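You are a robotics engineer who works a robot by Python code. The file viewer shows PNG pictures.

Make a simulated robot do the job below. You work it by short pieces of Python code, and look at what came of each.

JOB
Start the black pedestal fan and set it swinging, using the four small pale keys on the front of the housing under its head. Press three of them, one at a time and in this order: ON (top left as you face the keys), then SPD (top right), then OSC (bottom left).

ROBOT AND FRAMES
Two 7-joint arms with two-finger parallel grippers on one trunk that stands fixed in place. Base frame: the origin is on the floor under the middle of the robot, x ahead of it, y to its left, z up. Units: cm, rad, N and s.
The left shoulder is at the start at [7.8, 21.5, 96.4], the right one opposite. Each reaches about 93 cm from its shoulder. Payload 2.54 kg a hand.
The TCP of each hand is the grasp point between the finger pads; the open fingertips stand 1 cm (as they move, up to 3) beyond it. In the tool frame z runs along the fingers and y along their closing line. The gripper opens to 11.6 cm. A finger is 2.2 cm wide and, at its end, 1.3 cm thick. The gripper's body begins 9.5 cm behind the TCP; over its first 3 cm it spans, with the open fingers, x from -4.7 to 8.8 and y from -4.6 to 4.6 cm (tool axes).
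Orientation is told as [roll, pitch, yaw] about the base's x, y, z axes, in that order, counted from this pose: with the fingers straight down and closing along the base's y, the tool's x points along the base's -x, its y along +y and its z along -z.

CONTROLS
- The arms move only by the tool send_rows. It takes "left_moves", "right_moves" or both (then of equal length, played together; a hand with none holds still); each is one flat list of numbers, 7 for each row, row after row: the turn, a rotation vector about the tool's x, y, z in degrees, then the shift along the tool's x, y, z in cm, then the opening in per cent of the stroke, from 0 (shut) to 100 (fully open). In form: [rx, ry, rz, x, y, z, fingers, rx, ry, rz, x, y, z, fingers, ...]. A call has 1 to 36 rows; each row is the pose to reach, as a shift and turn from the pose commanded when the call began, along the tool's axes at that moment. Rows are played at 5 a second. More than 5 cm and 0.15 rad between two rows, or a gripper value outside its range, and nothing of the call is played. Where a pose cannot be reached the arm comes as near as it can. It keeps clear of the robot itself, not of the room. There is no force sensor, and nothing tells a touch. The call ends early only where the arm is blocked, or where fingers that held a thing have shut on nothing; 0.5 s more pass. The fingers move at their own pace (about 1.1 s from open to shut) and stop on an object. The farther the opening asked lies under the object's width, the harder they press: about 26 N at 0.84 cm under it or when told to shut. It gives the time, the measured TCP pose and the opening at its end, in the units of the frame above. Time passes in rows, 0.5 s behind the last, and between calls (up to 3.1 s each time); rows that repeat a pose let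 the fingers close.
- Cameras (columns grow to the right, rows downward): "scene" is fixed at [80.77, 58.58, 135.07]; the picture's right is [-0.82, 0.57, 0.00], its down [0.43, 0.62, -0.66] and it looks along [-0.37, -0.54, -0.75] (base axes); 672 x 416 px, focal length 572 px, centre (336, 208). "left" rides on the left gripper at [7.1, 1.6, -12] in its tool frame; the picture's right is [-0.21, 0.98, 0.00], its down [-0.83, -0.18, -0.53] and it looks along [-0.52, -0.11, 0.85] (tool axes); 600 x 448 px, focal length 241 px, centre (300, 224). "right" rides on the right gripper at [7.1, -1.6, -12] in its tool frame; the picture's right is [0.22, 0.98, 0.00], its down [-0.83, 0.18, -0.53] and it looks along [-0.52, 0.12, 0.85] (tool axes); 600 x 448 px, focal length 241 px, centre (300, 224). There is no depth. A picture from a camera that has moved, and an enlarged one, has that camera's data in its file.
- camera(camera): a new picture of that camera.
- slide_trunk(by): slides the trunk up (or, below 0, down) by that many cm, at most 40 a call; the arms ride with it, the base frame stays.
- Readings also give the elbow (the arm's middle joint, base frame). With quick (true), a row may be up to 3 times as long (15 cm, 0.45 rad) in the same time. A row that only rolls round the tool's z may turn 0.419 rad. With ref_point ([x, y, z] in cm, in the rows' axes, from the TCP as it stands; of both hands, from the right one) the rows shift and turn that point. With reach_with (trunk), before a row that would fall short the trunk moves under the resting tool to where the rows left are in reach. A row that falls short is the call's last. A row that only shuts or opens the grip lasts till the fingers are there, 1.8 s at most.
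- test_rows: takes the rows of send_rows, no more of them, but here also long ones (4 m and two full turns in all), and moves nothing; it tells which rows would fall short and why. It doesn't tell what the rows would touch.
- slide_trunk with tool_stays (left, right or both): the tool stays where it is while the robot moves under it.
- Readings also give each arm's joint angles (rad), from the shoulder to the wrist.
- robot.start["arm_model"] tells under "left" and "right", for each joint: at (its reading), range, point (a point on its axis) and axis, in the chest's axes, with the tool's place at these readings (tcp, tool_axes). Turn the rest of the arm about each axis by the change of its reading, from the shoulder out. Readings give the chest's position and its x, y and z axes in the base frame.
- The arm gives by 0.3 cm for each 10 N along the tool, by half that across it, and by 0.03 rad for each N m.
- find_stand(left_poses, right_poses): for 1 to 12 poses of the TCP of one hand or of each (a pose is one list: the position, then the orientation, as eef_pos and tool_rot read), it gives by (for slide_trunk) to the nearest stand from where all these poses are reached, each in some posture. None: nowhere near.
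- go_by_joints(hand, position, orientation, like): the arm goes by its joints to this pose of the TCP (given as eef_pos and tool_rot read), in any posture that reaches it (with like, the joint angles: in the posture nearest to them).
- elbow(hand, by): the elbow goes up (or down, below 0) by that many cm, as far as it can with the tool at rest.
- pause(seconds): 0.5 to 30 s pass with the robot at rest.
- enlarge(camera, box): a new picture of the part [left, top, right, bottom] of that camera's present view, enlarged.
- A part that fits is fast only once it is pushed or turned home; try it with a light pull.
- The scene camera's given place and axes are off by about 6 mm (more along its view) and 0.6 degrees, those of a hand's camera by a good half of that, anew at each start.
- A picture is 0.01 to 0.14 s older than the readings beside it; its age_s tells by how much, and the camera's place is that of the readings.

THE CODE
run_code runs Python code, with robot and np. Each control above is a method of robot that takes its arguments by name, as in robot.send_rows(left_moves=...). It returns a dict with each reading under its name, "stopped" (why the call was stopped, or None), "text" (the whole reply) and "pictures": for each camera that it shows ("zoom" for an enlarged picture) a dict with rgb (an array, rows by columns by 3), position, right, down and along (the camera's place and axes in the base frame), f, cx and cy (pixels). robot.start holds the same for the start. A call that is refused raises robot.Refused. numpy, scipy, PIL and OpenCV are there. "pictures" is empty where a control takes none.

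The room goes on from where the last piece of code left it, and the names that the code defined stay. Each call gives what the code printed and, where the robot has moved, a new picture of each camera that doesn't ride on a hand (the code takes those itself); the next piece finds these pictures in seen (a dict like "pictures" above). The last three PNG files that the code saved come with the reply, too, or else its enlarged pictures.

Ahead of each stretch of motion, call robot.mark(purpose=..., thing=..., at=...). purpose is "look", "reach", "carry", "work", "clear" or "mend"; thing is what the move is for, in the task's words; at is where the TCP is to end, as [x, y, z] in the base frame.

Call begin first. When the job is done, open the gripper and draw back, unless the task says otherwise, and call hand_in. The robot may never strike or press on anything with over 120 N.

Request:
begin()

```text
The code runs in /workdir/runs/start0.
t: 0.0
left_eef_pos: [46.45, 41.48, 83.55]
left_tool_rot: [0.0, -0.001, -0.001]
left_width: 11.57
left_joint angles: [-0.367, 1.963, 0.421, 1.845, 1.93, -1.497, 0.414]
left_elbow: [14.59, 53.69, 109.03]
right_eef_pos: [47.23, -9.11, 84.0]
right_tool_rot: [0.0, 0.0, -0.002]
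right_width: 11.59
right_joint angles: [1.96, 0.641, -1.709, 1.92, -1.246, 1.559, -1.885]
right_elbow: [35.31, -40.59, 107.19]
trunk travel left (down, up): [-20.1, 8.8]
chest position: [4.76, 0.13, 96.38]
chest axes: [[1.0, -0.0004, 0.0], [0.0004, 1.0, 0.0], [0.0, 0.0, 1.0]]
at 0 s; pictures: scene
```

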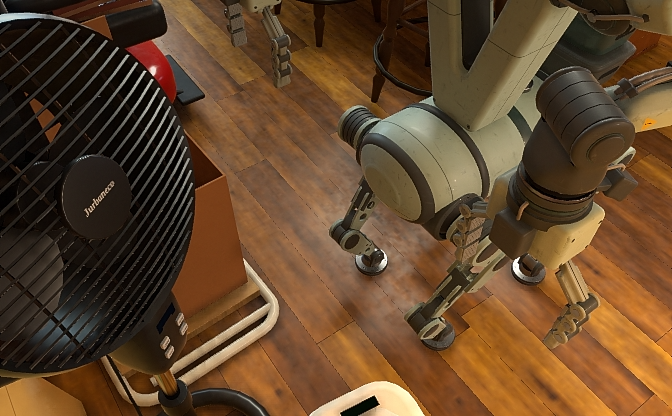

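```python
from PIL import Image
print(robot.start.keys())
print(robot.start['text'])
print(robot.start['arm_model'])
def save(p,n): Image.fromarray(np.asarray(p['rgb']).astype('uint8')).save(n)
z=robot.enlarge(camera='scene',box=[110,280,230,400])
print(z['text']); zs=z['pictures']['zoom']; save(zs,'z.png')
print({k:v for k,v in zs.items() if k!='rgb'})
l=robot.camera(camera='left')['pictures']['left']; save(l,'l.png')
r=robot.camera(camera='right')['pictures']['right']; save(r,'r.png')
for p in (l,r): print({k:v for k,v in p.items() if k!='rgb'})
```

```text
dict_keys(['stopped', 'text', 't', 'left_eef_pos', 'left_tool_rot', 'left_width', 'left_joint angles', 'left_elbow', 'right_eef_pos', 'right_tool_rot', 'right_width', 'right_joint angles', 'right_elbow', 'trunk travel left (down, up)', 'chest position', 'chest axes', 'pictures', 'arm_model'])
t: 0.0
left_eef_pos: [46.45, 41.48, 83.55]
left_tool_rot: [0.0, -0.001, -0.001]
left_width: 11.57
left_joint angles: [-0.367, 1.963, 0.421, 1.845, 1.93, -1.497, 0.414]
left_elbow: [14.59, 53.69, 109.03]
right_eef_pos: [47.23, -9.11, 84.0]
right_tool_rot: [0.0, 0.0, -0.002]
right_width: 11.59
right_joint angles: [1.96, 0.641, -1.709, 1.92, -1.246, 1.559, -1.885]
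right_elbow: [35.31, -40.59, 107.19]
trunk travel left (down, up): [-20.1, 8.8]
chest position: [4.76, 0.13, 96.38]
chest axes: [[1.0, -0.0004, 0.0], [0.0004, 1.0, 0.0], [0.0, 0.0, 1.0]]
{'left': {'at': [-0.36722, 1.96367, 0.42097, 1.84551, 1.92999, -1.49749, 0.41434], 'range': [[-1.15192, 2.96706], [-0.40143, 2.56563], [-2.56563, 2.56563], [0.03491, 2.51327], [-2.86234, 2.86234], [-2.00713, 2.00713], [-3.00197, 3.00197]], 'point': [[3.0, 15.06, 0.0], [3.0, 21.5, 0.0], [4.44, 31.2, 3.75], [9.79, 53.52, 12.56], [20.52, 50.85, 12.46], [41.63, 41.57, 10.77], [41.63, 41.57, 5.27]], 'axis': [[0.0, -1.0, 0.0], [0.9334, 0.0, -0.359], [-0.1374, -0.9238, -0.3573], [0.0788, 0.3494, -0.9336], [-0.9131, 0.4012, 0.0731], [-0.4023, -0.9155, -0.0001], [-0.0002, -0.0001, 1.0]], 'slides': [False, False, False, False, False, False, False], 'tcp': [41.63, 41.57, -12.73], 'tool_axes': [[-1.0, -0.0004, -0.0002], [-0.0004, 1.0, 0.0001], [0.0002, 0.0001, -1.0]]}, 'right': {'at': [1.96018, 0.64001, -1.7085, 1.92021, -1.24547, 1.55823, -1.88461], 'range': [[-1.15192, 2.96706], [-0.40143, 2.56563], [-2.56563, 2.56563], [0.03491, 2.51327], [-2.86234, 2.86234], [-2.00713, 2.00713], [-3.00197, 3.00197]], 'point': [[3.0, -15.06, 0.0], [3.0, -21.5, 0.0], [10.79, -27.77, 3.2], [30.17, -40.81, 10.85], [35.34, -31.05, 11.35], [42.49, -9.06, 11.06], [42.49, -9.06, 5.56]], 'axis': [[0.0, -1.0, 0.0], [0.3795, 0.0, -0.9252], [0.7421, -0.5972, 0.3044], [-0.3, 0.1102, 0.9475], [0.3091, 0.9509, -0.0127], [-0.951, 0.3092, 0.0001], [-0.0002, 0.0, -1.0]], 'slides': [False, False, False, False, False, False, False], 'tcp': [42.48, -9.06, -12.44], 'tool_axes': [[-1.0, 0.0005, 0.0002], [0.0005, 1.0, 0.0], [-0.0002, 0.0, -1.0]]}}
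3.47 times; it has an f, cx and cy of its own
{'position': array([ 80.77,  58.58, 135.07]), 'right': array([-0.8224,  0.5689,  0.    ]), 'down': array([ 0.4294,  0.6207, -0.656 ]), 'along': array([-0.3732, -0.5395, -0.7548]), 'f': 1981.1, 'cx': 911.5, 'cy': -249.6, 'age_s': 0.045}
{'position': array([39.3 , 43.19, 95.61]), 'right': array([2.152e-01, 9.766e-01, 2.000e-04]), 'down': array([ 0.8252, -0.182 ,  0.5348]), 'along': array([ 0.5222, -0.1149, -0.845 ]), 'f': 241.4, 'cx': 300.0, 'cy': 224.0, 'age_s': 0.034}
{'position': array([ 40.3 , -10.65,  96.  ]), 'right': array([-0.214 ,  0.9768,  0.0014]), 'down': array([0.8265, 0.1803, 0.5333]), 'along': array([ 0.5207,  0.1153, -0.8459]), 'f': 241.4, 'cx': 300.0, 'cy': 224.0, 'age_s': 0.036}
at 0 s; pictures: z.png, l.png, r.png
```

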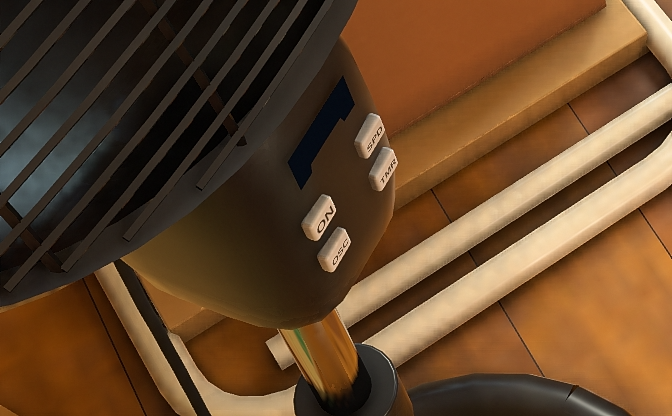

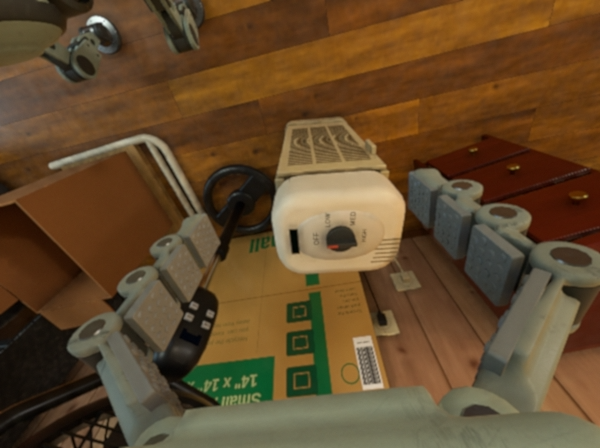

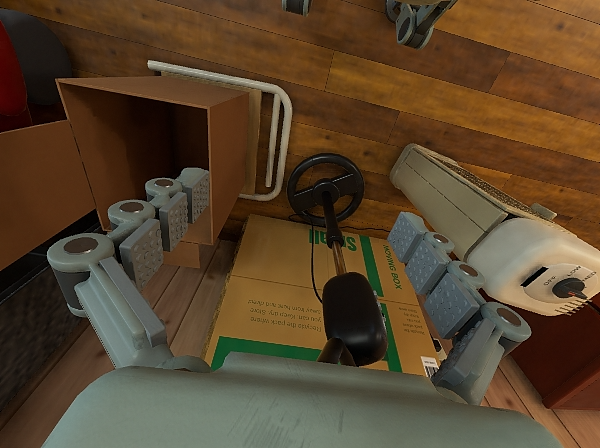

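```python
zl=robot.enlarge(camera='left',box=[150,275,250,350])['pictures']['zoom']; save(zl,'zl.png')
zs=robot.enlarge(camera='scene',box=[120,298,224,362])['pictures']['zoom']; save(zs,'zs.png')
zr=robot.enlarge(camera='right',box=[280,260,420,365])['pictures']['zoom']; save(zr,'zr.png')
for p in (zl,zs,zr): print(p['rgb'].shape,{k:v for k,v in p.items() if k!='rgb'})
```

```text
(448, 600, 3) {'position': array([39.3 , 43.19, 95.61]), 'right': array([2.152e-01, 9.766e-01, 2.000e-04]), 'down': array([ 0.8252, -0.182 ,  0.5348]), 'along': array([ 0.5222, -0.1149, -0.845 ]), 'f': 1442.1, 'cx': 897.3, 'cy': -304.6, 'age_s': 0.034}
(416, 672, 3) {'position': array([ 80.77,  58.58, 135.07]), 'right': array([-0.8224,  0.5689,  0.    ]), 'down': array([ 0.4294,  0.6207, -0.656 ]), 'along': array([-0.3732, -0.5395, -0.7548]), 'f': 3692.6, 'cx': 1395.7, 'cy': -580.3, 'age_s': 0.045}
(448, 600, 3) {'position': array([ 40.3 , -10.65,  96.  ]), 'right': array([-0.214 ,  0.9768,  0.0014]), 'down': array([0.8265, 0.1803, 0.5333]), 'along': array([ 0.5207,  0.1153, -0.8459]), 'f': 1030.0, 'cx': 86.7, 'cy': -153.6, 'age_s': 0.036}
at 0 s; pictures: zl.png, zs.png, zr.png
```

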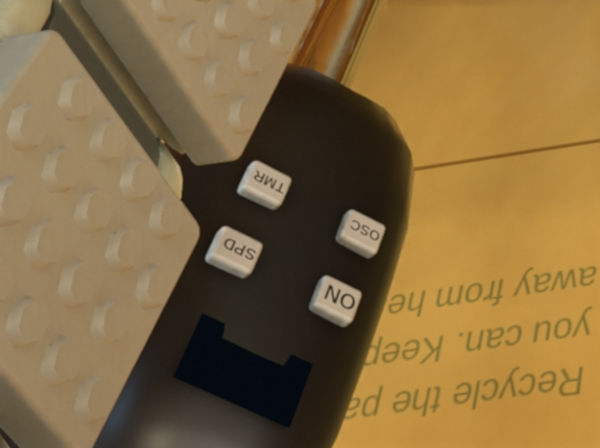

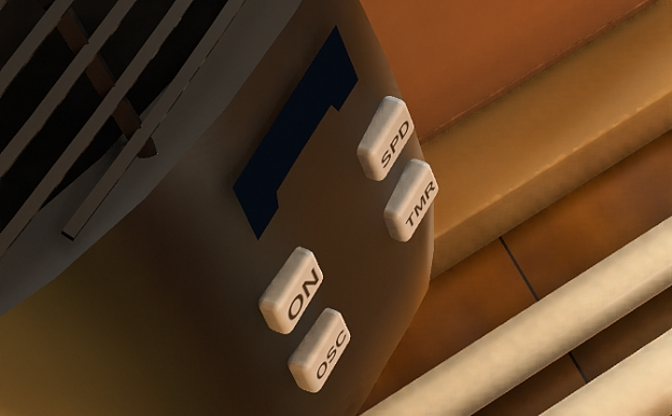

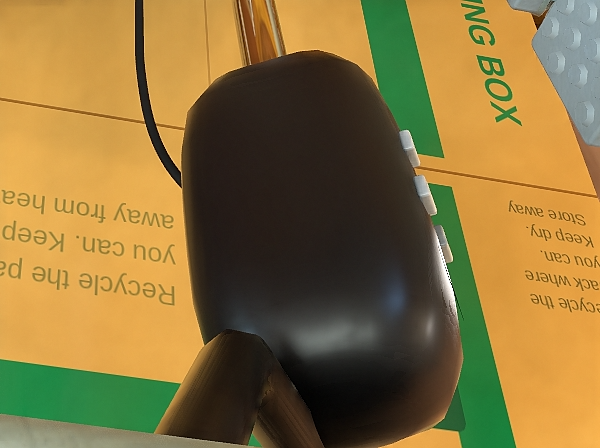

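```python
def ray(p,uv):
    d=p['along']+p['right']*(uv[0]-p['cx'])/p['f']+p['down']*(uv[1]-p['cy'])/p['f']
    return np.array(p['position'],float),d/np.linalg.norm(d)
def tri(*rs):
    A=np.zeros((3,3));b=np.zeros(3)
    for o,d in rs:
        M=np.eye(3)-np.outer(d,d);A+=M;b+=M@o
    x=np.linalg.solve(A,b)
    return x,[round(float(np.linalg.norm(np.cross(x-o,d))),2) for o,d in rs]
def proj(p,x):
    v=np.array(x)-p['position'];z=v@p['along']
    return np.array([p['cx']+p['f']*(v@p['right'])/z,p['cy']+p['f']*(v@p['down'])/z])
np.set_printoptions(precision=3,suppress=True)
S={'ON':(303,295),'SPD':(396,144),'OSC':(331,354),'TMR':(421,204)}
L={'ON':(339,297),'SPD':(239,248),'OSC':(364,229),'TMR':(269,181)}
K={}
for k in S:
    K[k],e=tri(ray(zs,S[k]),ray(zl,L[k])); print(k,K[k],e,proj(zr,K[k]))
u=(K['SPD']+K['TMR']-K['ON']-K['OSC'])/2; v=(K['ON']+K['SPD']-K['OSC']-K['TMR'])/2
n=np.cross(u,v);n/=np.linalg.norm(n);print(u,v,n)
zs0,zl0,zr0,l0,r0=zs,zl,zr,l,r
s0=robot.camera(camera='scene')['pictures']['scene']
Image.fromarray(s0['rgb']).resize((1344,832),Image.LANCZOS).save('s.png')
Image.fromarray(l['rgb']).resize((1200,896),Image.LANCZOS).save('l.png')
Image.fromarray(r['rgb']).resize((1200,896),Image.LANCZOS).save('r.png')
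```

```text
ON [78.556 14.837 64.371] [0.17, 0.17] [432.66  248.028]
SPD [75.415 12.596 64.317] [0.17, 0.17] [413.35  198.256]
OSC [78.554 14.809 61.594] [0.14, 0.14] [416.444 200.419]
TMR [75.401 12.572 61.574] [0.14, 0.14] [397.767 151.624]
[-3.147 -2.239 -0.036] [0.007 0.026 2.76 ] [-0.58   0.815 -0.006]
at 0 s; pictures: s.png, l.png, r.png
```

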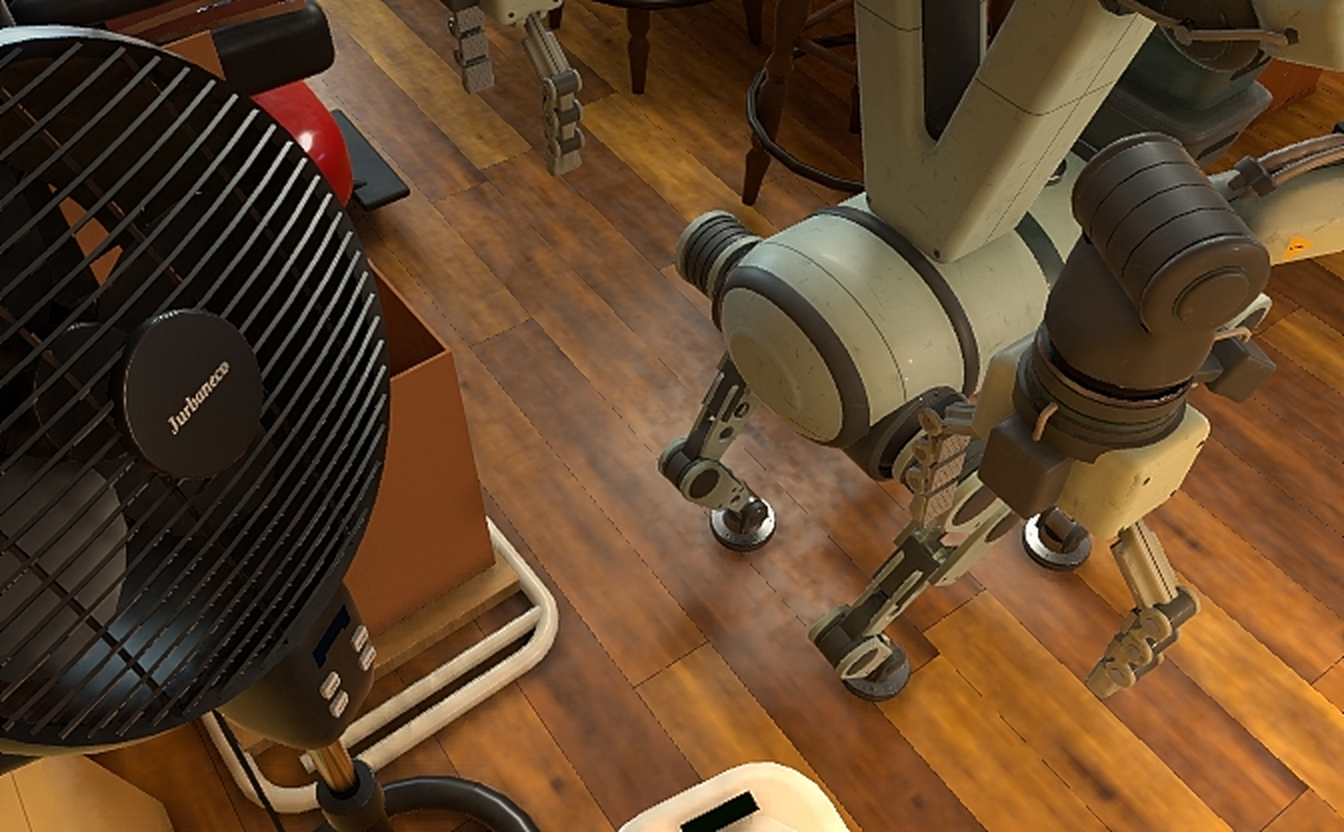

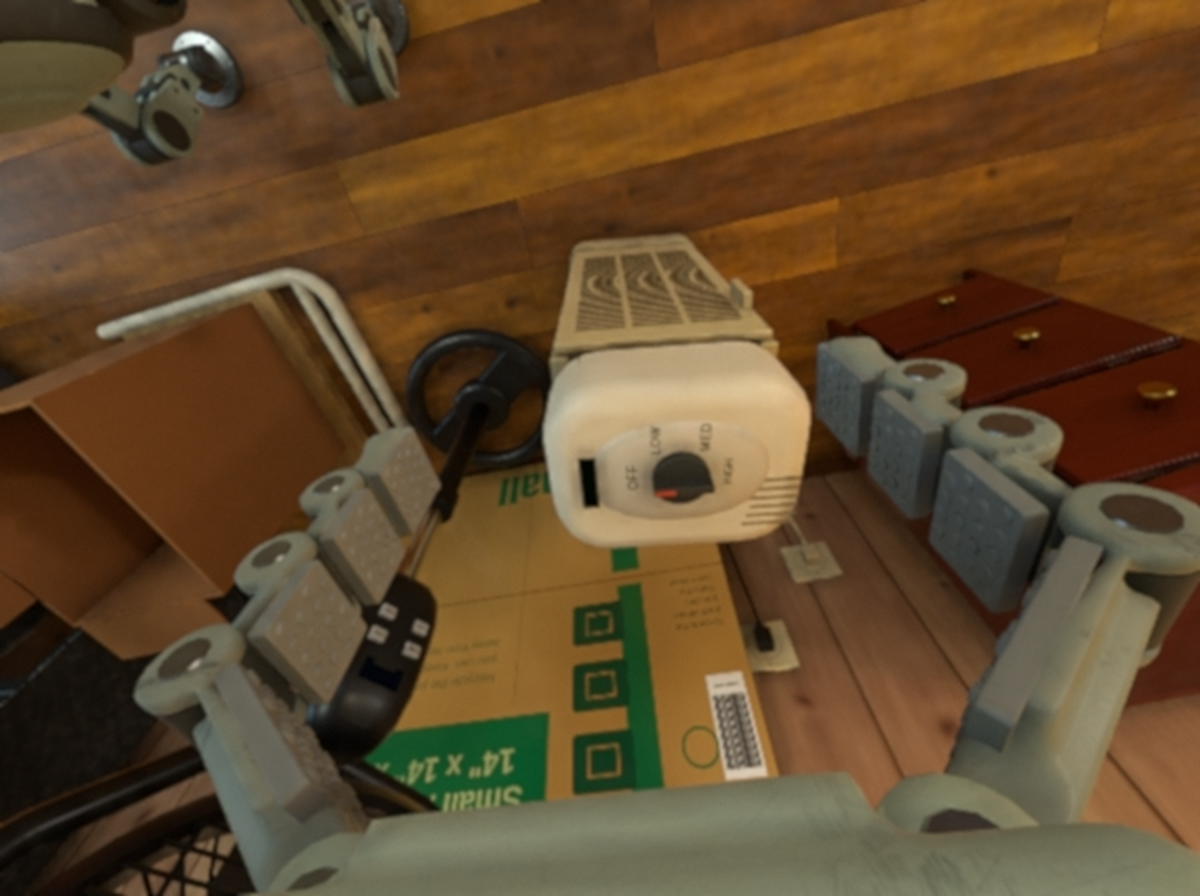

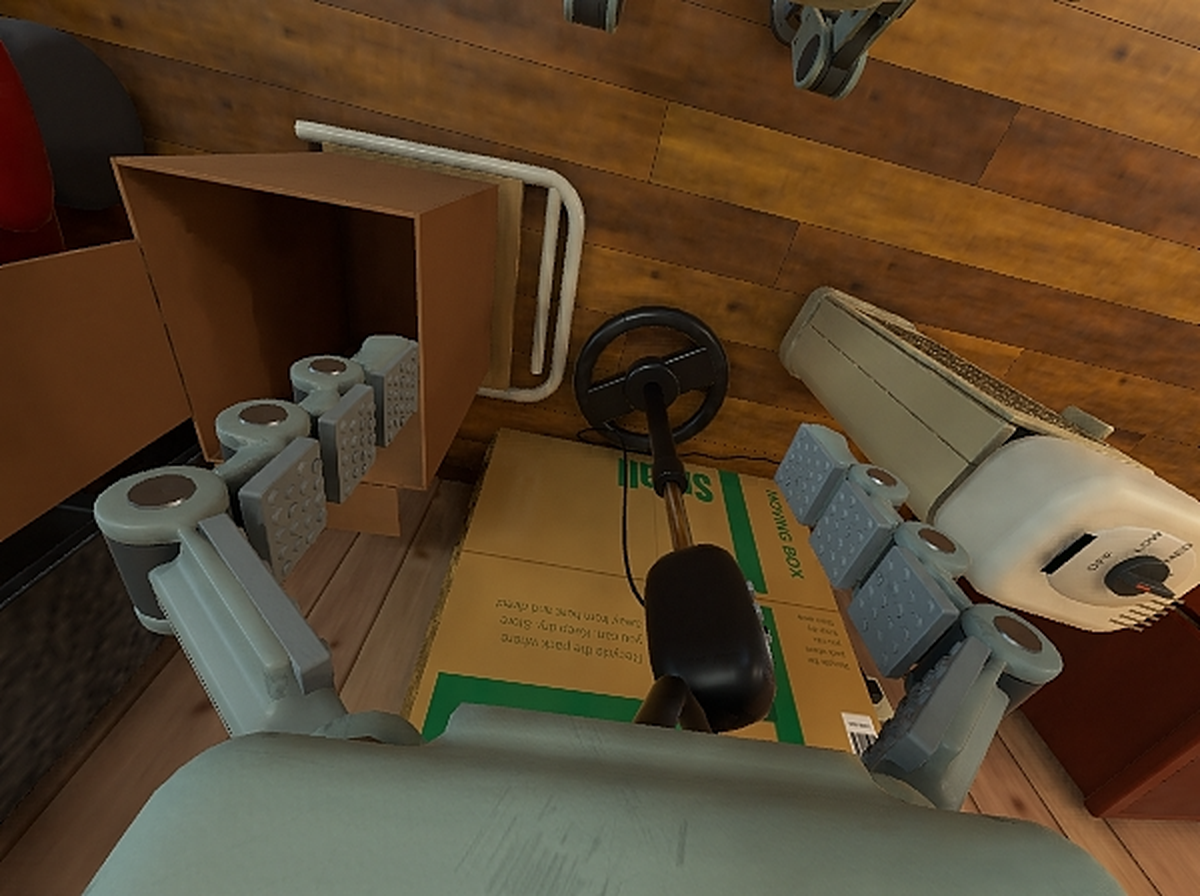

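```python
print('window',tri(ray(l0,(294.5,241)),ray(r0,(534,277)),ray(s0,(360,406))))
print('dial',tri(ray(l0,(341,239)),ray(r0,(571,288))))
def onz(p,uv,z):
    o,d=ray(p,uv);return o+d*(z-o[2])/d[2]
w=tri(ray(l0,(294.5,241)),ray(r0,(534,277)),ray(s0,(360,406)))[0]
for uv in [(272,215),(280,180),(300,173),(380,171),(404,205),(400,250),(380,270),(300,273),(278,255)]:
    print(uv,onz(l0,uv,w[2]-1),onz(l0,uv,w[2]-5))
print('base',tri(ray(l0,(241,201)),ray(r0,(326,191))))
a=robot.enlarge(camera='left',box=[0,330,240,448])['pictures']['zoom']; save(a,'a.png')
b=robot.enlarge(camera='scene',box=[430,60,672,360])['pictures']['zoom']; save(b,'b.png')
c=robot.enlarge(camera='scene',box=[200,0,330,100])['pictures']['zoom']; save(c,'c.png')
```

```text
window (array([61.89 , 37.177, 64.247]), [0.25, 0.16, 0.34])
dial (array([62.233, 44.681, 65.116]), [0.01, 0.01])
(272, 215) [56.753 34.907 63.247] [58.91  33.883 59.247]
(280, 180) [51.454 37.605 63.247] [52.956 36.915 59.247]
(300, 173) [51.051 40.607 63.247] [52.504 40.288 59.247]
(380, 171) [53.167 51.554 63.247] [54.88  52.587 59.247]
(404, 205) [59.366 54.871 63.247] [61.846 56.315 59.247]
(400, 250) [68.083 54.291 63.247] [71.64  55.663 59.247]
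(380, 270) [72.    50.771 63.247] [76.041 51.708 59.247]
(300, 273) [69.609 36.517 63.247] [73.355 35.693 59.247]
(278, 255) [64.668 33.716 63.247] [67.804 32.545 59.247]
base (array([78.938,  8.932,  4.258]), [0.21, 0.21])
at 0 s; pictures: a.png, b.png, c.png
```

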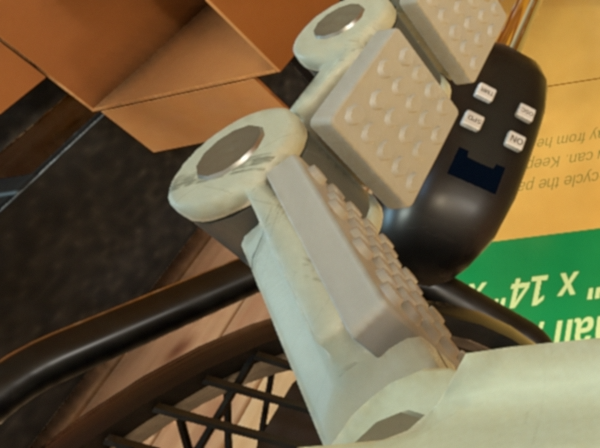

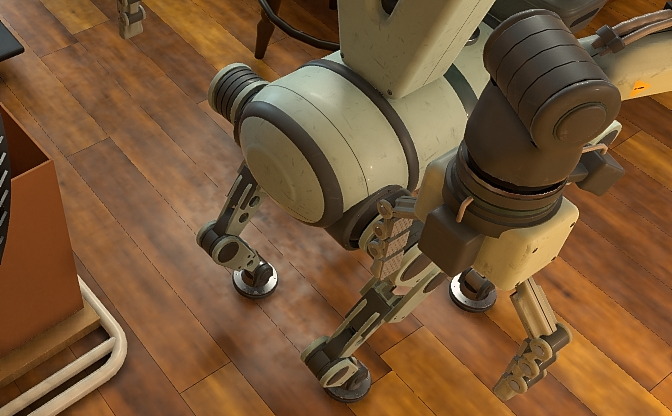

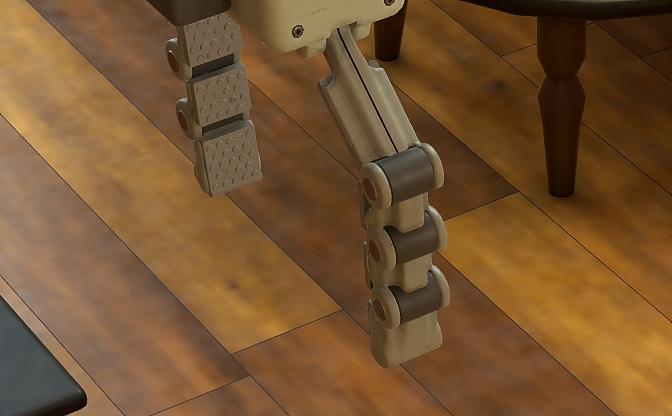

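```python
C=sum(K.values())/4; n=np.array([-0.58,0.815,0]);n/=np.linalg.norm(n); uu=np.array([-n[1],n[0],0])
print(C,uu)
def onplane(p,uv,x0,nn):
    o,d=ray(p,uv);return o+d*((x0-o)@nn)/(d@nn)
hub=onplane(s0,(98,197),C,uu);print('hub',hub,(hub-C)@n)
rim=[(20,14),(80,25),(130,55),(170,100),(190,150),(196,200),(188,250),(168,295),(140,333),(100,360),(50,374),(10,376)]
for off in (-6,-4,-2,0,2,4):
    P=np.array([onplane(s0,q,C+off*n,n) for q in rim]); a_=(P-C)@uu;b_=P[:,2]
    A=np.c_[2*a_,2*b_,np.ones(len(a_))];s=np.linalg.lstsq(A,a_**2+b_**2,rcond=None)[0];R_=np.sqrt(s[2]+s[0]**2+s[1]**2)
    print(off,s[:2],R_,np.std(np.hypot(a_-s[0],b_-s[1])))
# key size
for q in [(327,276),(361,292),(347,324),(313,306)]:
    x=onplane(zl0,q,K['ON'],n);print((x-K['ON'])@uu,x[2]-K['ON'][2])
```

```text
[76.982 13.703 62.964] [-0.815 -0.58   0.   ]
hub [78.449 11.641 90.881] -2.531352458802234
-6 [ 2.569 83.537] 21.276575425142624 2.4517659384761323
-4 [ 0.999 86.091] 20.22240039372447 2.3302900720089594
-2 [-0.57  88.644] 19.1682253623056 2.2088142055417768
0 [-2.14  91.197] 18.11405033088769 2.087338339074603
2 [-3.709 93.75 ] 17.059875299469198 1.9658624726074247
4 [-5.278 96.304] 16.005700268050965 1.8443866061402345
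0.8042966943495617 -0.3588144511334832
-0.5445072415819173 -0.36736879491037655
-0.4560293694821501 0.9178355189402225
0.8874063962692977 0.8493430260877375
at 0 s; pictures: none, as the robot has not moved
```

```python
from scipy.optimize import least_squares
from scipy.spatial.transform import Rotation as Rot, Slerp
# pole axis
print('pole top',tri(ray(s0,(163,375)),ray(r0,(340,273))))
print('collar',tri(ray(s0,(172,391)),ray(r0,(335.5,241)),ray(l0,(222,254))))
rim=[(2,22),(30,20),(80,27),(115,45),(150,72),(178,115),(192,160),(196,200),(190,245),(172,288),(140,333),(100,360),(50,375),(10,376)]
for off in (-7,-5,-3):
  def res(x):
    h,t,R_=x; nn=n*np.cos(t)+np.array([0,0,np.sin(t)]); c=C+off*n; c=np.array([c[0],c[1],h])
    return [np.linalg.norm(onplane(s0,q,c,nn)-c)-R_ for q in rim]
  s=least_squares(res,[90,0.3,20]);print(off,s.x,np.std(s.fun))
a=robot.enlarge(camera='scene',box=[0,0,260,416])['pictures']['zoom']; save(a,'a.png')
a=robot.enlarge(camera='scene',box=[0,250,260,416])['pictures']['zoom']; save(a,'b.png')
```

```text
pole top (array([81.353,  9.725, 48.87 ]), [0.68, 0.68])
collar (array([80.51 ,  8.785, 37.674]), [1.0, 0.64, 0.66])
-7 [89.401  0.426 18.962] 0.40450889660225714
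-5 [89.551  0.317 18.213] 0.22302191036139724
-3 [90.443  0.254 17.313] 0.9012301085419632
at 0 s; pictures: a.png, b.png
```

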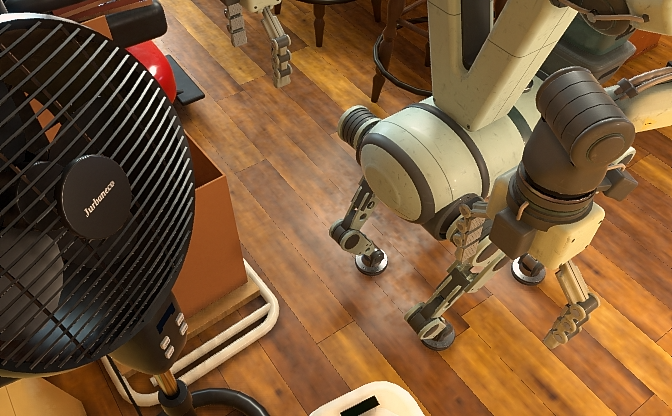

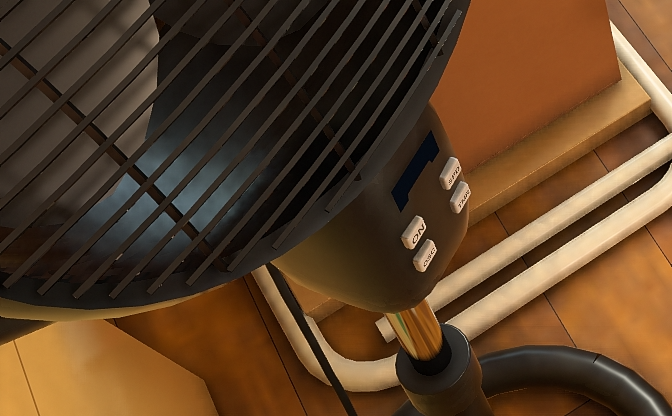

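```python
R0=np.diag([-1.,1,-1])
def Rfrom(rpy): return Rot.from_euler('xyz',rpy).as_matrix()@R0
def rpy(R): return Rot.from_matrix(R@R0.T).as_euler('xyz')
def frame(pitch,yawoff):
    a=np.arctan2(-n[1],-n[0])+np.radians(yawoff);p=np.radians(pitch)
    z=np.array([np.cos(a)*np.cos(p),np.sin(a)*np.cos(p),-np.sin(p)])
    m=-n; y=-(m-(m@z)*z);y/=np.linalg.norm(y)
    return np.c_[np.cross(y,z),y,z]
def handpts():
    P=[]
    for z in np.arange(-17,-9,1.5):
        for x in (-4.7,0,4.7,9.5):
            for y in (-5,0,5):P.append((x,y,z))
    for z in np.arange(-28,-16,2):
        for a in np.arange(0,6.28,.4):P.append((5.5*np.cos(a),5.5*np.sin(a),z))
    for z,y in ((-7,5),(-4,4),(0,2)):
        for s in(-1,1):P.append((0,s*y,z))
    return np.array(P)
HP=handpts()
def clear(p,R):
    W=p+HP@R.T
    # tower: rounded box
    c=np.array([62,44.5]);ax=np.array([0.07,1.]);ax/=np.linalg.norm(ax);bx=np.array([ax[1],-ax[0]])
    q=np.c_[np.abs((W[:,:2]-c)@ax)-11.5,np.abs((W[:,:2]-c)@bx)-11.5,W[:,2]-65]
    d1=np.linalg.norm(np.maximum(q,0),axis=1).min()
    d2=(np.linalg.norm(W-np.array([80,9.6,91]),axis=1)-20).min()
    return round(d1,1),round(d2,1)
for pt,yo in [(15,15),(18,15),(18,18),(20,18),(20,20),(15,22),(25,15)]:
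    R=frame(pt,yo); tip=np.array([0,-1.1,2.])
    print(pt,yo,R[:,0],[clear(K[k]-R@tip,R) for k in ('ON','SPD','OSC')],clear(K['OSC']+3*n-R@tip,R),clear(K['ON']-R@tip-7*R[:,2],R))
print(proj(s0,l0['position']))
def rows_for(p0,Rs,poses):
    out=[]
    for p,R,g in poses:
        out+=list(np.degrees(Rot.from_matrix(Rs.T@R).as_rotvec()))+list(Rs.T@(np.array(p)-p0))+[g]
    return [float(v) for v in out]
p0=np.array(robot.start['left_eef_pos']);Rs=Rfrom(robot.start['left_tool_rot'])
RT=frame(19,19);print(RT,rpy(RT))
p1=K['ON']-RT@tip+2*n-4.5*RT[:,2]
def path(p0,Rs,p1,R1,N=16):
    c1=p0+(p1-p0)*0.3+np.array([0,-1,1.5]); c2=p1-8*R1[:,2]
    sl=Slerp([0,1],Rot.from_matrix([Rs,R1]));out=[]
    for i in range(1,N+1):
        t=i/N;s=t*t*(3-2*t)
        p=(1-s)**3*p0+3*(1-s)**2*s*c1+3*(1-s)*s*s*c2+s**3*p1
        out.append((p,sl(s).as_matrix(),max(0,100*(1-t/0.6))))
    return out
PP=path(p0,Rs,p1,RT)
for p,R,g in PP:print(p,round(g),clear(p,R))
print(robot.test_rows(left_moves=rows_for(p0,Rs,PP))['text'])
```

```text
15 15 [-0.586 -0.417 -0.695] [(np.float64(0.1), np.float64(2.9)), (np.float64(1.0), np.float64(3.3)), (np.float64(0.0), np.float64(5.1))] (np.float64(0.0), np.float64(6.9)) (np.float64(0.3), np.float64(6.4))
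18 15 [-0.637 -0.454 -0.623] [(np.float64(1.2), np.float64(2.4)), (np.float64(2.4), np.float64(2.7)), (np.float64(0.0), np.float64(4.6))] (np.float64(0.0), np.float64(6.4)) (np.float64(0.8), np.float64(5.6))
18 18 [-0.59  -0.42  -0.689] [(np.float64(1.7), np.float64(2.1)), (np.float64(2.9), np.float64(2.6)), (np.float64(0.0), np.float64(4.4))] (np.float64(0.0), np.float64(6.2)) (np.float64(1.4), np.float64(5.3))
20 18 [-0.621 -0.442 -0.647] [(np.float64(2.4), np.float64(1.8)), (np.float64(3.8), np.float64(2.2)), (np.float64(0.3), np.float64(4.0))] (np.float64(0.0), np.float64(5.8)) (np.float64(2.0), np.float64(4.8))
20 20 [-0.594 -0.423 -0.685] [(np.float64(2.8), np.float64(1.7)), (np.float64(4.2), np.float64(2.2)), (np.float64(0.8), np.float64(3.9))] (np.float64(0.0), np.float64(5.7)) (np.float64(2.4), np.float64(4.6))
15 22 [-0.474 -0.337 -0.813] [(np.float64(1.4), np.float64(2.6)), (np.float64(2.5), np.float64(3.3)), (np.float64(0.0), np.float64(4.8))] (np.float64(0.0), np.float64(6.6)) (np.float64(1.4), np.float64(6.0))
25 15 [-0.712 -0.507 -0.485] [(np.float64(3.5), np.float64(1.2)), (np.float64(5.0), np.float64(1.3)), (np.float64(1.4), np.float64(3.5))] (np.float64(0.1), np.float64(5.3)) (np.float64(3.9), np.float64(3.7))
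[606.467 192.273]
[[-0.592  0.241  0.769]
 [-0.421  0.721 -0.55 ]
 [-0.687 -0.65  -0.326]] [-1.106 -0.757  0.619]
[46.717 41.237 83.418] 90 (np.float64(18.7), np.float64(19.3))
[47.487 40.543 83.016] 79 (np.float64(18.2), np.float64(18.6))
[48.73  39.446 82.31 ] 69 (np.float64(17.2), np.float64(17.5))
[50.414 37.997 81.265] 58 (np.float64(16.0), np.float64(16.1))
[52.491 36.256 79.874] 48 (np.float64(14.5), np.float64(14.4))
[54.886 34.299 78.171] 38 (np.float64(12.7), np.float64(12.5))
[57.497 32.218 76.24 ] 27 (np.float64(10.6), np.float64(10.6))
[60.197 30.109 74.2  ] 17 (np.float64(8.5), np.float64(8.8))
[62.853 28.073 72.193] 6 (np.float64(7.0), np.float64(7.4))
[65.335 26.201 70.354] 0 (np.float64(4.0), np.float64(6.3))
[67.534 24.565 68.792] 0 (np.float64(2.8), np.float64(5.6))
[69.374 23.212 67.571] 0 (np.float64(2.1), np.float64(5.3))
[70.812 22.166 66.704] 0 (np.float64(2.0), np.float64(5.2))
[71.836 21.426 66.155] 0 (np.float64(1.4), np.float64(5.2))
[72.452 20.984 65.863] 0 (np.float64(1.3), np.float64(5.2))
[72.661 20.834 65.772] 0 (np.float64(1.4), np.float64(5.2))
left hand would fall short: row 11, 12, 13, 14, 15, 16 (row 11: joint 1, 5 at its end (1 is at the shoulder); short by 0.9 cm and 0.035 rad; another posture of the arm reaches the last pose; with reach_with the robot looks for a place from which the rows are in reach)
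at 0 s; pictures: scene
```

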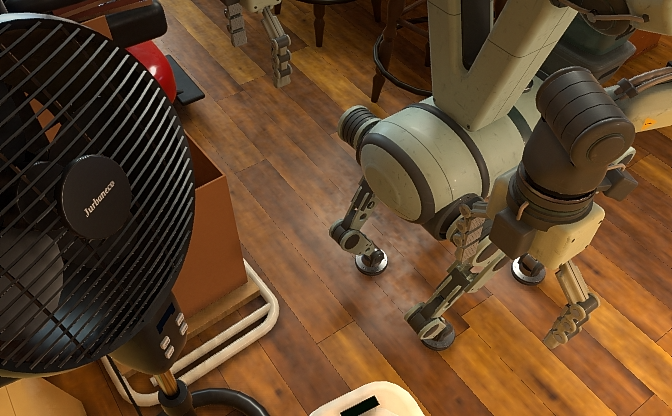

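```python
AM=robot.start['arm_model']['left'];q0=np.array(AM['at']);RG=np.array(AM['range'])
ch=np.array(robot.start['chest position'])
def fk(q,ch=ch):
    R=np.eye(3);t=np.zeros(3);pts=[]
    for i in range(7):
        a=np.array(AM['axis'][i]);a/=np.linalg.norm(a);c=np.array(AM['point'][i])
        pts.append(R@c+t+ch)
        Ri=Rot.from_rotvec(a*(q[i]-q0[i])).as_matrix()
        t=t+R@(c-Ri@c);R=R@Ri
    return R@np.array(AM['tcp'])+t+ch,R@np.array(AM['tool_axes']).T,np.array(pts)
def ik(p,R,qi,w=0.01):
    def f(q):
        a,b,_=fk(q);return np.r_[(a-p),30*Rot.from_matrix(b.T@R).as_rotvec(),w*(q-qi)]
    s=least_squares(f,np.clip(qi,RG[:,0]+1e-3,RG[:,1]-1e-3),bounds=(RG[:,0],RG[:,1]));return s.x,np.linalg.norm(s.fun[:6])
for pt,yo in [(20,25),(20,30),(24,24),(24,28),(28,20),(28,25),(30,30),(15,35)]:
    R=frame(pt,yo)
    print(pt,yo,[tuple(map(float,clear(K[k]-R@tip,R))) for k in ('ON','SPD','OSC')],tuple(map(float,clear(K['OSC']+2*n-R@tip,R))))
R=frame(24,26);p=K['ON']-R@tip
rng=np.random.default_rng(0)
for i in range(25):
    q,e=ik(p,R,q0 if i==0 else rng.uniform(RG[:,0],RG[:,1]))
    if e<0.1 or i==0: print(q,round(e,2),fk(q)[2][3],fk(q)[2][5])
```

```text
20 25 [(3.9, 1.4), (5.5, 2.2), (1.8, 3.6)] (0.8, 4.8)
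20 30 [(5.2, 1.2), (6.9, 2.2), (3.3, 3.5)] (2.2, 4.6)
24 24 [(5.0, 0.7), (6.7, 1.3), (3.1, 2.9)] (2.0, 4.1)
24 28 [(5.9, 0.5), (7.7, 1.2), (4.1, 2.7)] (3.0, 3.9)
28 20 [(5.3, 0.3), (7.0, 0.6), (3.3, 2.5)] (2.2, 3.7)
28 25 [(6.3, -0.1), (8.0, 0.4), (4.4, 2.2)] (3.2, 3.3)
30 30 [(7.8, -0.8), (9.7, -0.1), (6.1, 1.5)] (4.8, 2.6)
15 35 [(5.1, 2.3), (7.1, 3.5), (3.8, 4.6)] (2.5, 5.6)
[-1.152  2.566  0.396  1.635  2.285  0.411  0.532] 7.42 [ 35.715  40.041 106.804] [54.886 28.911 80.951]
[ 1.719  0.532 -2.566  1.396  2.214  0.445  0.529] 0.0 [38.402 38.424 99.241] [58.251 26.857 74.101]
[ 1.719 -0.308  2.566  1.396 -0.529 -1.081 -1.674] 0.0 [41.322 12.043 99.669] [58.25  26.857 74.099]
[ 1.719 -0.308  2.566  1.396 -0.529 -1.081 -1.674] 0.0 [41.322 12.043 99.669] [58.25  26.857 74.099]
[ 0.669 -0.401  0.747  1.396 -2.792  1.184  2.592] 0.0 [29.229  9.211 71.601] [58.25  26.856 74.101]
[ 0.513  0.388 -0.345  1.396 -2.264  0.67  -2.843] 0.0 [25.424 34.26  68.855] [58.25  26.856 74.1  ]
[ 0.686  0.629 -0.78   1.396 -2.216  0.438 -2.499] 0.0 [27.312 41.08  74.733] [58.249 26.856 74.1  ]
[ 1.065  0.777 -1.429  1.396 -2.602  0.197 -1.689] 0.0 [30.962 44.742 83.863] [58.25  26.857 74.099]
[ 0.852  0.726 -1.083  1.396 -2.291  0.308 -2.211] 0.0 [28.975 43.531 79.077] [58.25  26.856 74.099]
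[ 0.644 -0.375  0.696  1.396  0.377 -1.171 -0.514] 0.0 [28.837  9.995 70.894] [58.251 26.858 74.1  ]
[ 0.878  0.736 -1.127  1.396  0.83  -0.291  0.98 ] 0.0 [29.227 43.77  79.703] [58.251 26.857 74.101]
[ 0.482 -0.044  0.204  1.396 -2.495  0.984  3.002] 0.0 [25.715 20.506 66.289] [58.25  26.855 74.1  ]
[ 0.5    0.354 -0.296  1.396  0.864 -0.699  0.26 ] 0.0 [25.297 33.213 68.319] [58.251 26.858 74.101]
[ 0.467  0.186 -0.078  1.396  0.783 -0.828  0.087] 0.0 [25.061 27.937 66.546] [58.251 26.858 74.1  ]
[ 0.48  -0.036  0.194  1.396  0.652 -0.979 -0.132] 0.0 [25.675 20.769 66.256] [58.251 26.858 74.1  ]
[ 1.201  0.78  -1.642  1.396  0.136 -0.163  1.98 ] 0.0 [32.222 44.82  86.736] [58.25  26.856 74.101]
[ 0.643  0.59  -0.691  1.396  0.929 -0.482  0.568] 0.0 [26.857 40.039 73.455] [58.251 26.857 74.101]
[ 0.473  0.238 -0.144  1.396 -2.331  0.789 -3.002] 0.0 [25.066 29.613 66.953] [58.25  26.856 74.1  ]
[ 0.546 -0.229  0.453  1.396  0.51  -1.094 -0.336] 0.0 [27.093 14.534 68.007] [58.251 26.858 74.1  ]
at 0 s; pictures: none, as the robot has not moved
```

```python
zh=robot.enlarge(camera='scene',box=[10,140,190,252])['pictures']['zoom']; save(zh,'a.png')
d=onz(s0,(115,184),92)-onz(s0,(87,217),92);print(d/np.linalg.norm(d))
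# rib end to end
for a_,b_ in [((10,365),(191,182)),((92,357),(178,262))]:
    d=onz(s0,b_,85)-onz(s0,a_,85);print(d/np.linalg.norm(d))
RT=frame(22,29);print(RT)
pA=K['ON']-RT@tip-13*RT[:,2]+np.array([0,0,0.5])
qA,e=ik(pA,RT,np.array([0.5,0.6,-0.6,1.7,0.9,-0.55,0.5]));print(pA,qA,e)
for s in np.linspace(0,1,11):
    p,R,J=fk(q0+s*(qA-q0));print(p,R[:,2],J[3],J[5],tuple(map(float,clear(p,R))))
```

```text
[-0.816 -0.579  0.   ]
[-0.895 -0.446  0.   ]
[-0.898 -0.441  0.   ]
[[-0.522  0.168  0.836]
 [-0.371  0.838 -0.4  ]
 [-0.768 -0.519 -0.375]]
[66.195 21.76  69.919] [ 0.27   0.774 -0.36   1.89   0.768 -0.615  0.669] 3.73165731607213e-06
[46.39 41.7  83.65] [ 0.  0. -1.] [ 14.55  53.65 108.94] [ 46.39  41.7  107.15] (19.0, 19.7)
[47.752 44.325 81.121] [ 0.115 -0.026 -0.993] [ 12.586  55.143 105.474] [ 45.064  44.948 104.459] (16.3, 21.5)
[49.158 46.115 78.379] [ 0.223 -0.05  -0.974] [ 11.046  56.131 101.675] [ 43.93   47.282 101.26 ] (13.3, 23.0)
[50.72  46.927 75.549] [ 0.325 -0.072 -0.943] [ 9.986 56.595 97.645] [43.098 48.631 97.713] (10.3, 23.8)
[52.523 46.653 72.804] [ 0.421 -0.098 -0.902] [ 9.441 56.53  93.493] [42.64  48.958 94.   ] (7.4, 23.8)
[54.604 45.229 70.349] [ 0.511 -0.129 -0.85 ] [ 9.424 55.934 89.335] [42.589 48.255 90.317] (4.8, 23.0)
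[56.945 42.634 68.411] [ 0.597 -0.166 -0.785] [ 9.931 54.816 85.285] [42.93  46.546 86.864] (2.8, 21.2)
[59.459 38.893 67.215] [ 0.675 -0.212 -0.707] [10.935 53.195 81.456] [43.607 43.885 83.829] (1.5, 18.5)
[61.993 34.079 66.967] [ 0.743 -0.267 -0.613] [12.388 51.094 77.953] [44.525 40.357 81.379] (1.1, 15.0)
[64.328 28.311 67.834] [ 0.799 -0.33  -0.503] [14.228 48.548 74.869] [45.554 36.073 79.647] (0.9, 10.9)
[66.195 21.76  69.919] [ 0.836 -0.4   -0.375] [16.374 45.596 72.285] [46.541 31.165 78.725] (5.2, 6.7)
at 0 s; pictures: a.png
```

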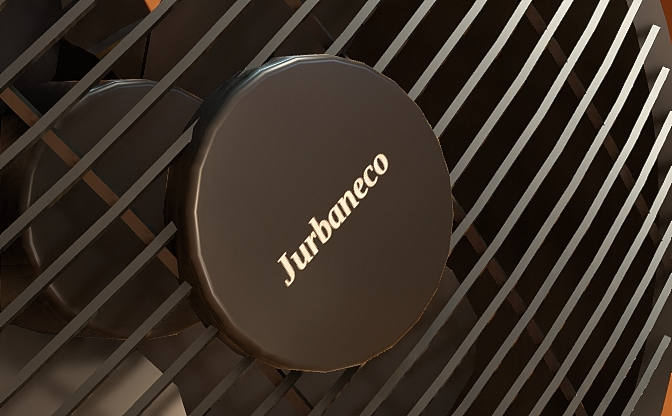

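```python
for pA in [(60,24,77),(62,22,77),(58,24,76),(56,25,76),(62,23,79),(64,21,76)]:
  for like in ([0.3,0.6,-0.3,1.9,0.8,-0.7,0.5],[0.4,1.0,-0.7,1.9,0.9,-0.4,0.8]):
    qA,e=ik(np.array(pA,float),RT,np.array(like))
    cl=[clear(*fk(q0+s*(qA-q0))[:2]) for s in np.linspace(0,1,21)]
    ps=np.array([fk(q0+s*(qA-q0))[0] for s in np.linspace(0,1,21)])
    print(pA,qA,round(e,2),np.min(cl,axis=0),ps[:,2].min().round(1),ps[:,1].max().round(1))
# rows alone, other shapes
for p1_ in [(60,24,77),(66,22,70),tuple(K['ON']-RT@tip),tuple(K['OSC']-RT@tip)]:
    PP=path(p0,Rs,np.array(p1_,float),RT)
    print(p1_,robot.test_rows(left_moves=rows_for(p0,Rs,PP))['text'])
```

```text
(60, 24, 77) [ 0.094  0.778 -0.036  2.154  0.868 -0.848  0.628] 0.0 [6.4 7.3] 72.3 43.7
(60, 24, 77) [ 0.249  1.174 -0.401  2.154  0.729 -0.545  1.079] 0.0 [6.5 7.3] 73.5 45.3
(62, 22, 77) [ 0.193  0.728 -0.125  2.112  0.801 -0.876  0.655] 0.0 [5.7 4.9] 71.6 44.5
(62, 22, 77) [ 0.362  1.071 -0.476  2.112  0.707 -0.62   1.05 ] 0.0 [5.8 4.9] 72.7 45.9
(58, 24, 76) [-0.     0.767  0.015  2.204  0.859 -0.833  0.614] 0.0 [5.7 9.3] 71.5 43.3
(58, 24, 76) [ 0.099  1.173 -0.293  2.204  0.684 -0.533  1.092] 0.0 [6.8 9.3] 72.7 44.7
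(56, 25, 76) [-0.095  0.765  0.105  2.25   0.902 -0.833  0.575] 0.0 [ 5.9 11.2] 71.7 42.7
(56, 25, 76) [-0.095  1.17  -0.106  2.25   0.729 -0.523  1.03 ] 0.0 [ 7.  11.2] 72.6 43.6
(62, 23, 79) [ 0.22   0.764 -0.101  2.12   0.851 -0.904  0.664] 0.0 [7.2 4.4] 73.3 44.3
(62, 23, 79) [ 0.405  1.128 -0.481  2.12   0.774 -0.617  1.051] 0.0 [7.5 4.4] 74.5 45.6
(64, 21, 76) [ 0.249  0.685 -0.182  2.046  0.77  -0.863  0.64 ] 0.0 [3.9 3.6] 70.6 45.2
(64, 21, 76) [ 0.421  0.997 -0.526  2.046  0.693 -0.633  1.012] 0.0 [4.3 3.6] 71.6 46.6
(60, 24, 77) every row is in reach
(66, 22, 70) every row is in reach
(np.float64(77.06821803510185), np.float64(16.558685658889466), np.float64(64.54878541360974)) left hand would fall short: row 12, 13, 14, 15, 16 (row 12: joint 1, 7 at its end (1 is at the shoulder); short by 2.6 cm and 0.087 rad; another posture of the arm reaches the last pose; with reach_with the robot looks for a place from which the rows are in reach)
(np.float64(77.06653195459299), np.float64(16.531165547871773), np.float64(61.7718766574635)) left hand would fall short: row 11, 12, 13, 14, 15, 16 (row 11: joint 1, 7 at its end (1 is at the shoulder); short by 1.3 cm and 0.035 rad; another posture of the arm reaches the last pose; with reach_with the robot looks for a place from which the rows are in reach)
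at 0 s; pictures: scene
```

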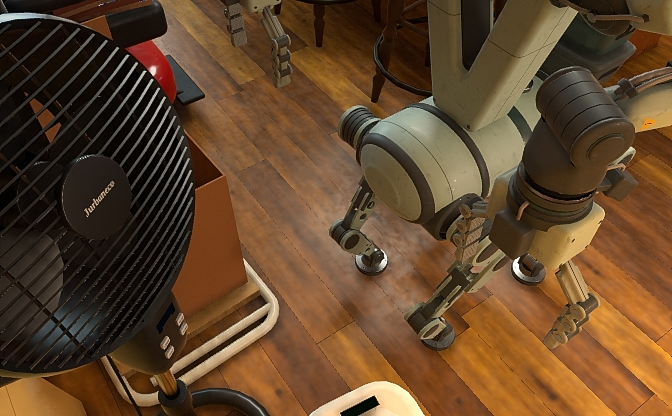

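```python
HPc=HP.copy()
HP=np.vstack([HPc,[(x,y,z) for x in(-1.2,1.2) for y in(-7.5,7.5) for z in(1.5,-2,-6)]])
pA=np.array([57,25,78.])
qA,e=ik(pA,RT,np.array([0.05,1.0,-0.1,2.2,0.85,-0.7,0.85]))
cl=[clear(*fk(q0+s*(qA-q0))[:2]) for s in np.linspace(0,1,21)]
ps=np.array([fk(q0+s*(qA-q0))[0] for s in np.linspace(0,1,21)])
print(qA,e,np.min(cl,axis=0),ps[:,2].min())
if np.min(cl)>5 and ps[:,2].min()>73.2:
    robot.mark(purpose='reach',thing='ON key of the black pedestal fan',at=[float(v) for v in pA])
    st=robot.go_by_joints(hand='left',position=pA.tolist(),orientation=rpy(RT).tolist(),like=qA.tolist())
    print(st['text'])
    l1=robot.camera(camera='left')['pictures']['left'];Image.fromarray(l1['rgb']).resize((1200,896),Image.LANCZOS).save('l.png')
    print({k:proj(l1,K[k]) for k in K})
```

```text
[-0.029  1.038 -0.033  2.242  0.864 -0.676  0.843] 1.1755968255366496e-06 [4.5 5.6] 73.65679870863535
at 0 s; pictures: none, as the robot has not moved
```

```python
pA=np.array([56.5,25,78.5])
qA,e=ik(pA,RT,qA)
cl=[clear(*fk(q0+s*(qA-q0))[:2]) for s in np.linspace(0,1,21)]
print(qA,np.min(cl,axis=0))
robot.mark(purpose='reach',thing='ON key of the black pedestal fan',at=[float(v) for v in pA])
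st=robot.go_by_joints(hand='left',position=pA.tolist(),orientation=rpy(RT).tolist(),like=qA.tolist())
print(st['text'])
l1=robot.camera(camera='left')['pictures']['left'];Image.fromarray(l1['rgb']).resize((1200,896),Image.LANCZOS).save('l.png')
print({k:proj(l1,K[k]) for k in K})
```

```text
[-0.048  1.047 -0.008  2.261  0.869 -0.683  0.853] [4.8 5.9]
t: 2.4
left_eef_pos: [56.55, 25.02, 78.52]
left_tool_rot: [-0.949, -0.874, 0.626]
left_width: 11.57
left_joint angles: [-0.054, 1.075, -0.019, 2.26, 0.852, -0.656, 0.89]
left_elbow: [8.7, 52.27, 79.57]
right_eef_pos: [47.24, -9.11, 83.99]
right_tool_rot: [0.0, 0.0, -0.002]
right_width: 11.59
right_joint angles: [1.958, 0.641, -1.709, 1.922, -1.248, 1.557, -1.883]
right_elbow: [35.15, -40.96, 107.46]
trunk travel left (down, up): [-20.1, 8.8]
chest position: [4.91, -0.0, 96.37]
chest axes: [[1.0, 0.0, -0.0001], [0.0, 1.0, -0.0001], [0.0001, 0.0001, 1.0]]
{'ON': array([312.529,  99.49 ]), 'SPD': array([292.656,  84.721]), 'OSC': array([319.105,  80.331]), 'TMR': array([299.403,  64.13 ])}
at 2 s; pictures: scene, l.png
```

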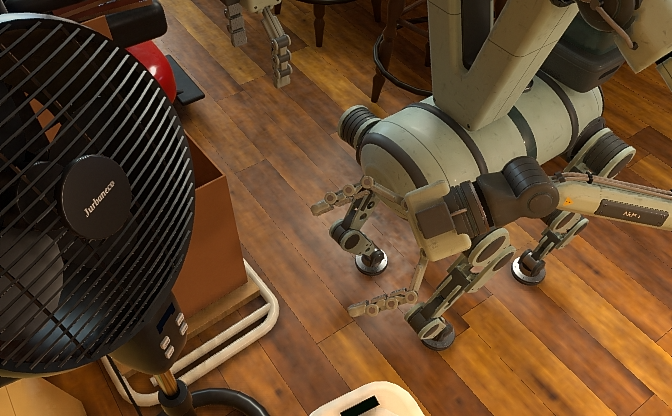

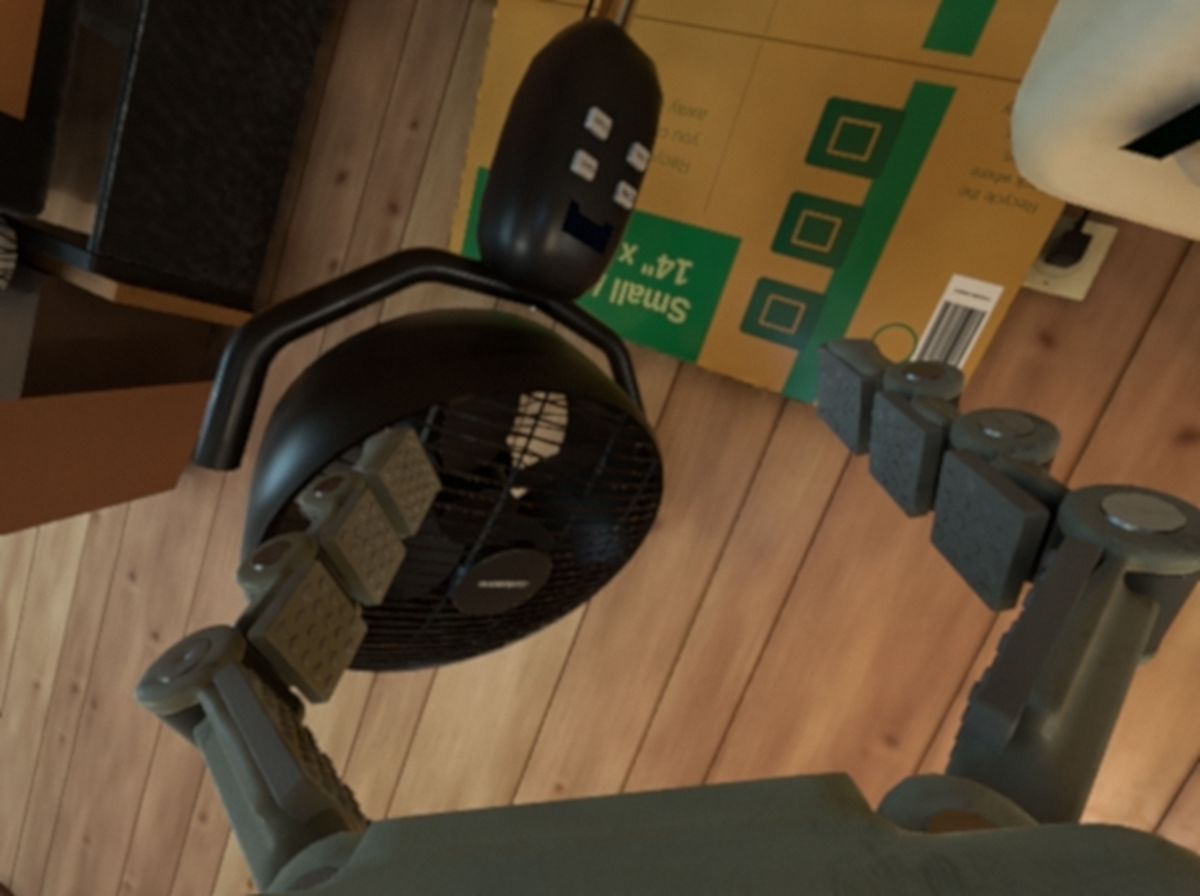

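```python
hub,e=tri(ray(s0,(100,199)),ray(l1,(252,292)));print('hub',hub,e,(hub-C)@n,(hub-C)@uu)
rimS=[(30,25),(80,29),(115,46),(150,73),(178,116),(192,160),(196,200),(190,245),(172,288),(140,333),(100,360),(50,373)]
rimL=[(331,240),(326,262),(300,290),(260,317),(215,333),(320,215),(290,198),(260,194),(220,201),(180,220)]
def res(x):
    off,h,t,R_=x; nn=n*np.cos(t)+np.array([0,0,np.sin(t)]); c=C+off*n; c=np.array([c[0],c[1],h])
    return [np.linalg.norm(onplane(s0,q,c,nn)-c)-R_ for q in rimS]+[np.linalg.norm(onplane(l1,q,c,nn)-c)-R_ for q in rimL]
s=least_squares(res,[-3,92,0.3,18]);print(s.x,s.fun)
zl1=robot.enlarge(camera='left',box=[255,45,355,120])['pictures']['zoom']; save(zl1,'a.png')
# tower outline from this view at several heights
for uv in [(506,65),(512,88),(535,101),(600,118)]:
    print(uv,[onz(l1,uv,z) for z in (60,62,64)])
for uv in [(311,414),(325,402),(370,383),(385,381),(400,387),(422,414)]: print(uv,onz(s0,uv,63))
```

```text
hub [78.434 16.362 95.371] [0.33, 0.33] 1.3232973722736547 -2.724824888688272
[-0.321 93.265  0.3   15.259] [ 1.025 -0.142 -1.226 -1.928 -2.51  -2.469 -1.912 -1.097 -0.272  1.233
  2.155  3.002  2.066  2.527  0.892  0.24   0.404  0.845 -0.143 -0.515
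 -0.935 -1.238]
(506, 65) [array([70.154, 34.696, 60.   ]), array([66.937, 33.948, 62.   ]), array([63.719, 33.2  , 64.   ])]
(512, 88) [array([73.38 , 36.862, 60.   ]), array([69.779, 35.857, 62.   ]), array([66.179, 34.852, 64.   ])]
(535, 101) [array([74.745, 39.754, 60.   ]), array([70.983, 38.406, 62.   ]), array([67.221, 37.058, 64.   ])]
(600, 118) [array([75.169, 45.814, 60.   ]), array([71.356, 43.747, 62.   ]), array([67.544, 41.68 , 64.   ])]
(311, 414) [67.505 33.813 63.   ]
(325, 402) [65.168 33.53  63.   ]
(370, 383) [58.852 34.781 63.   ]
(385, 381) [57.054 35.688 63.   ]
(400, 387) [55.942 37.462 63.   ]
(422, 414) [55.892 41.846 63.   ]
at 2 s; pictures: a.png
```

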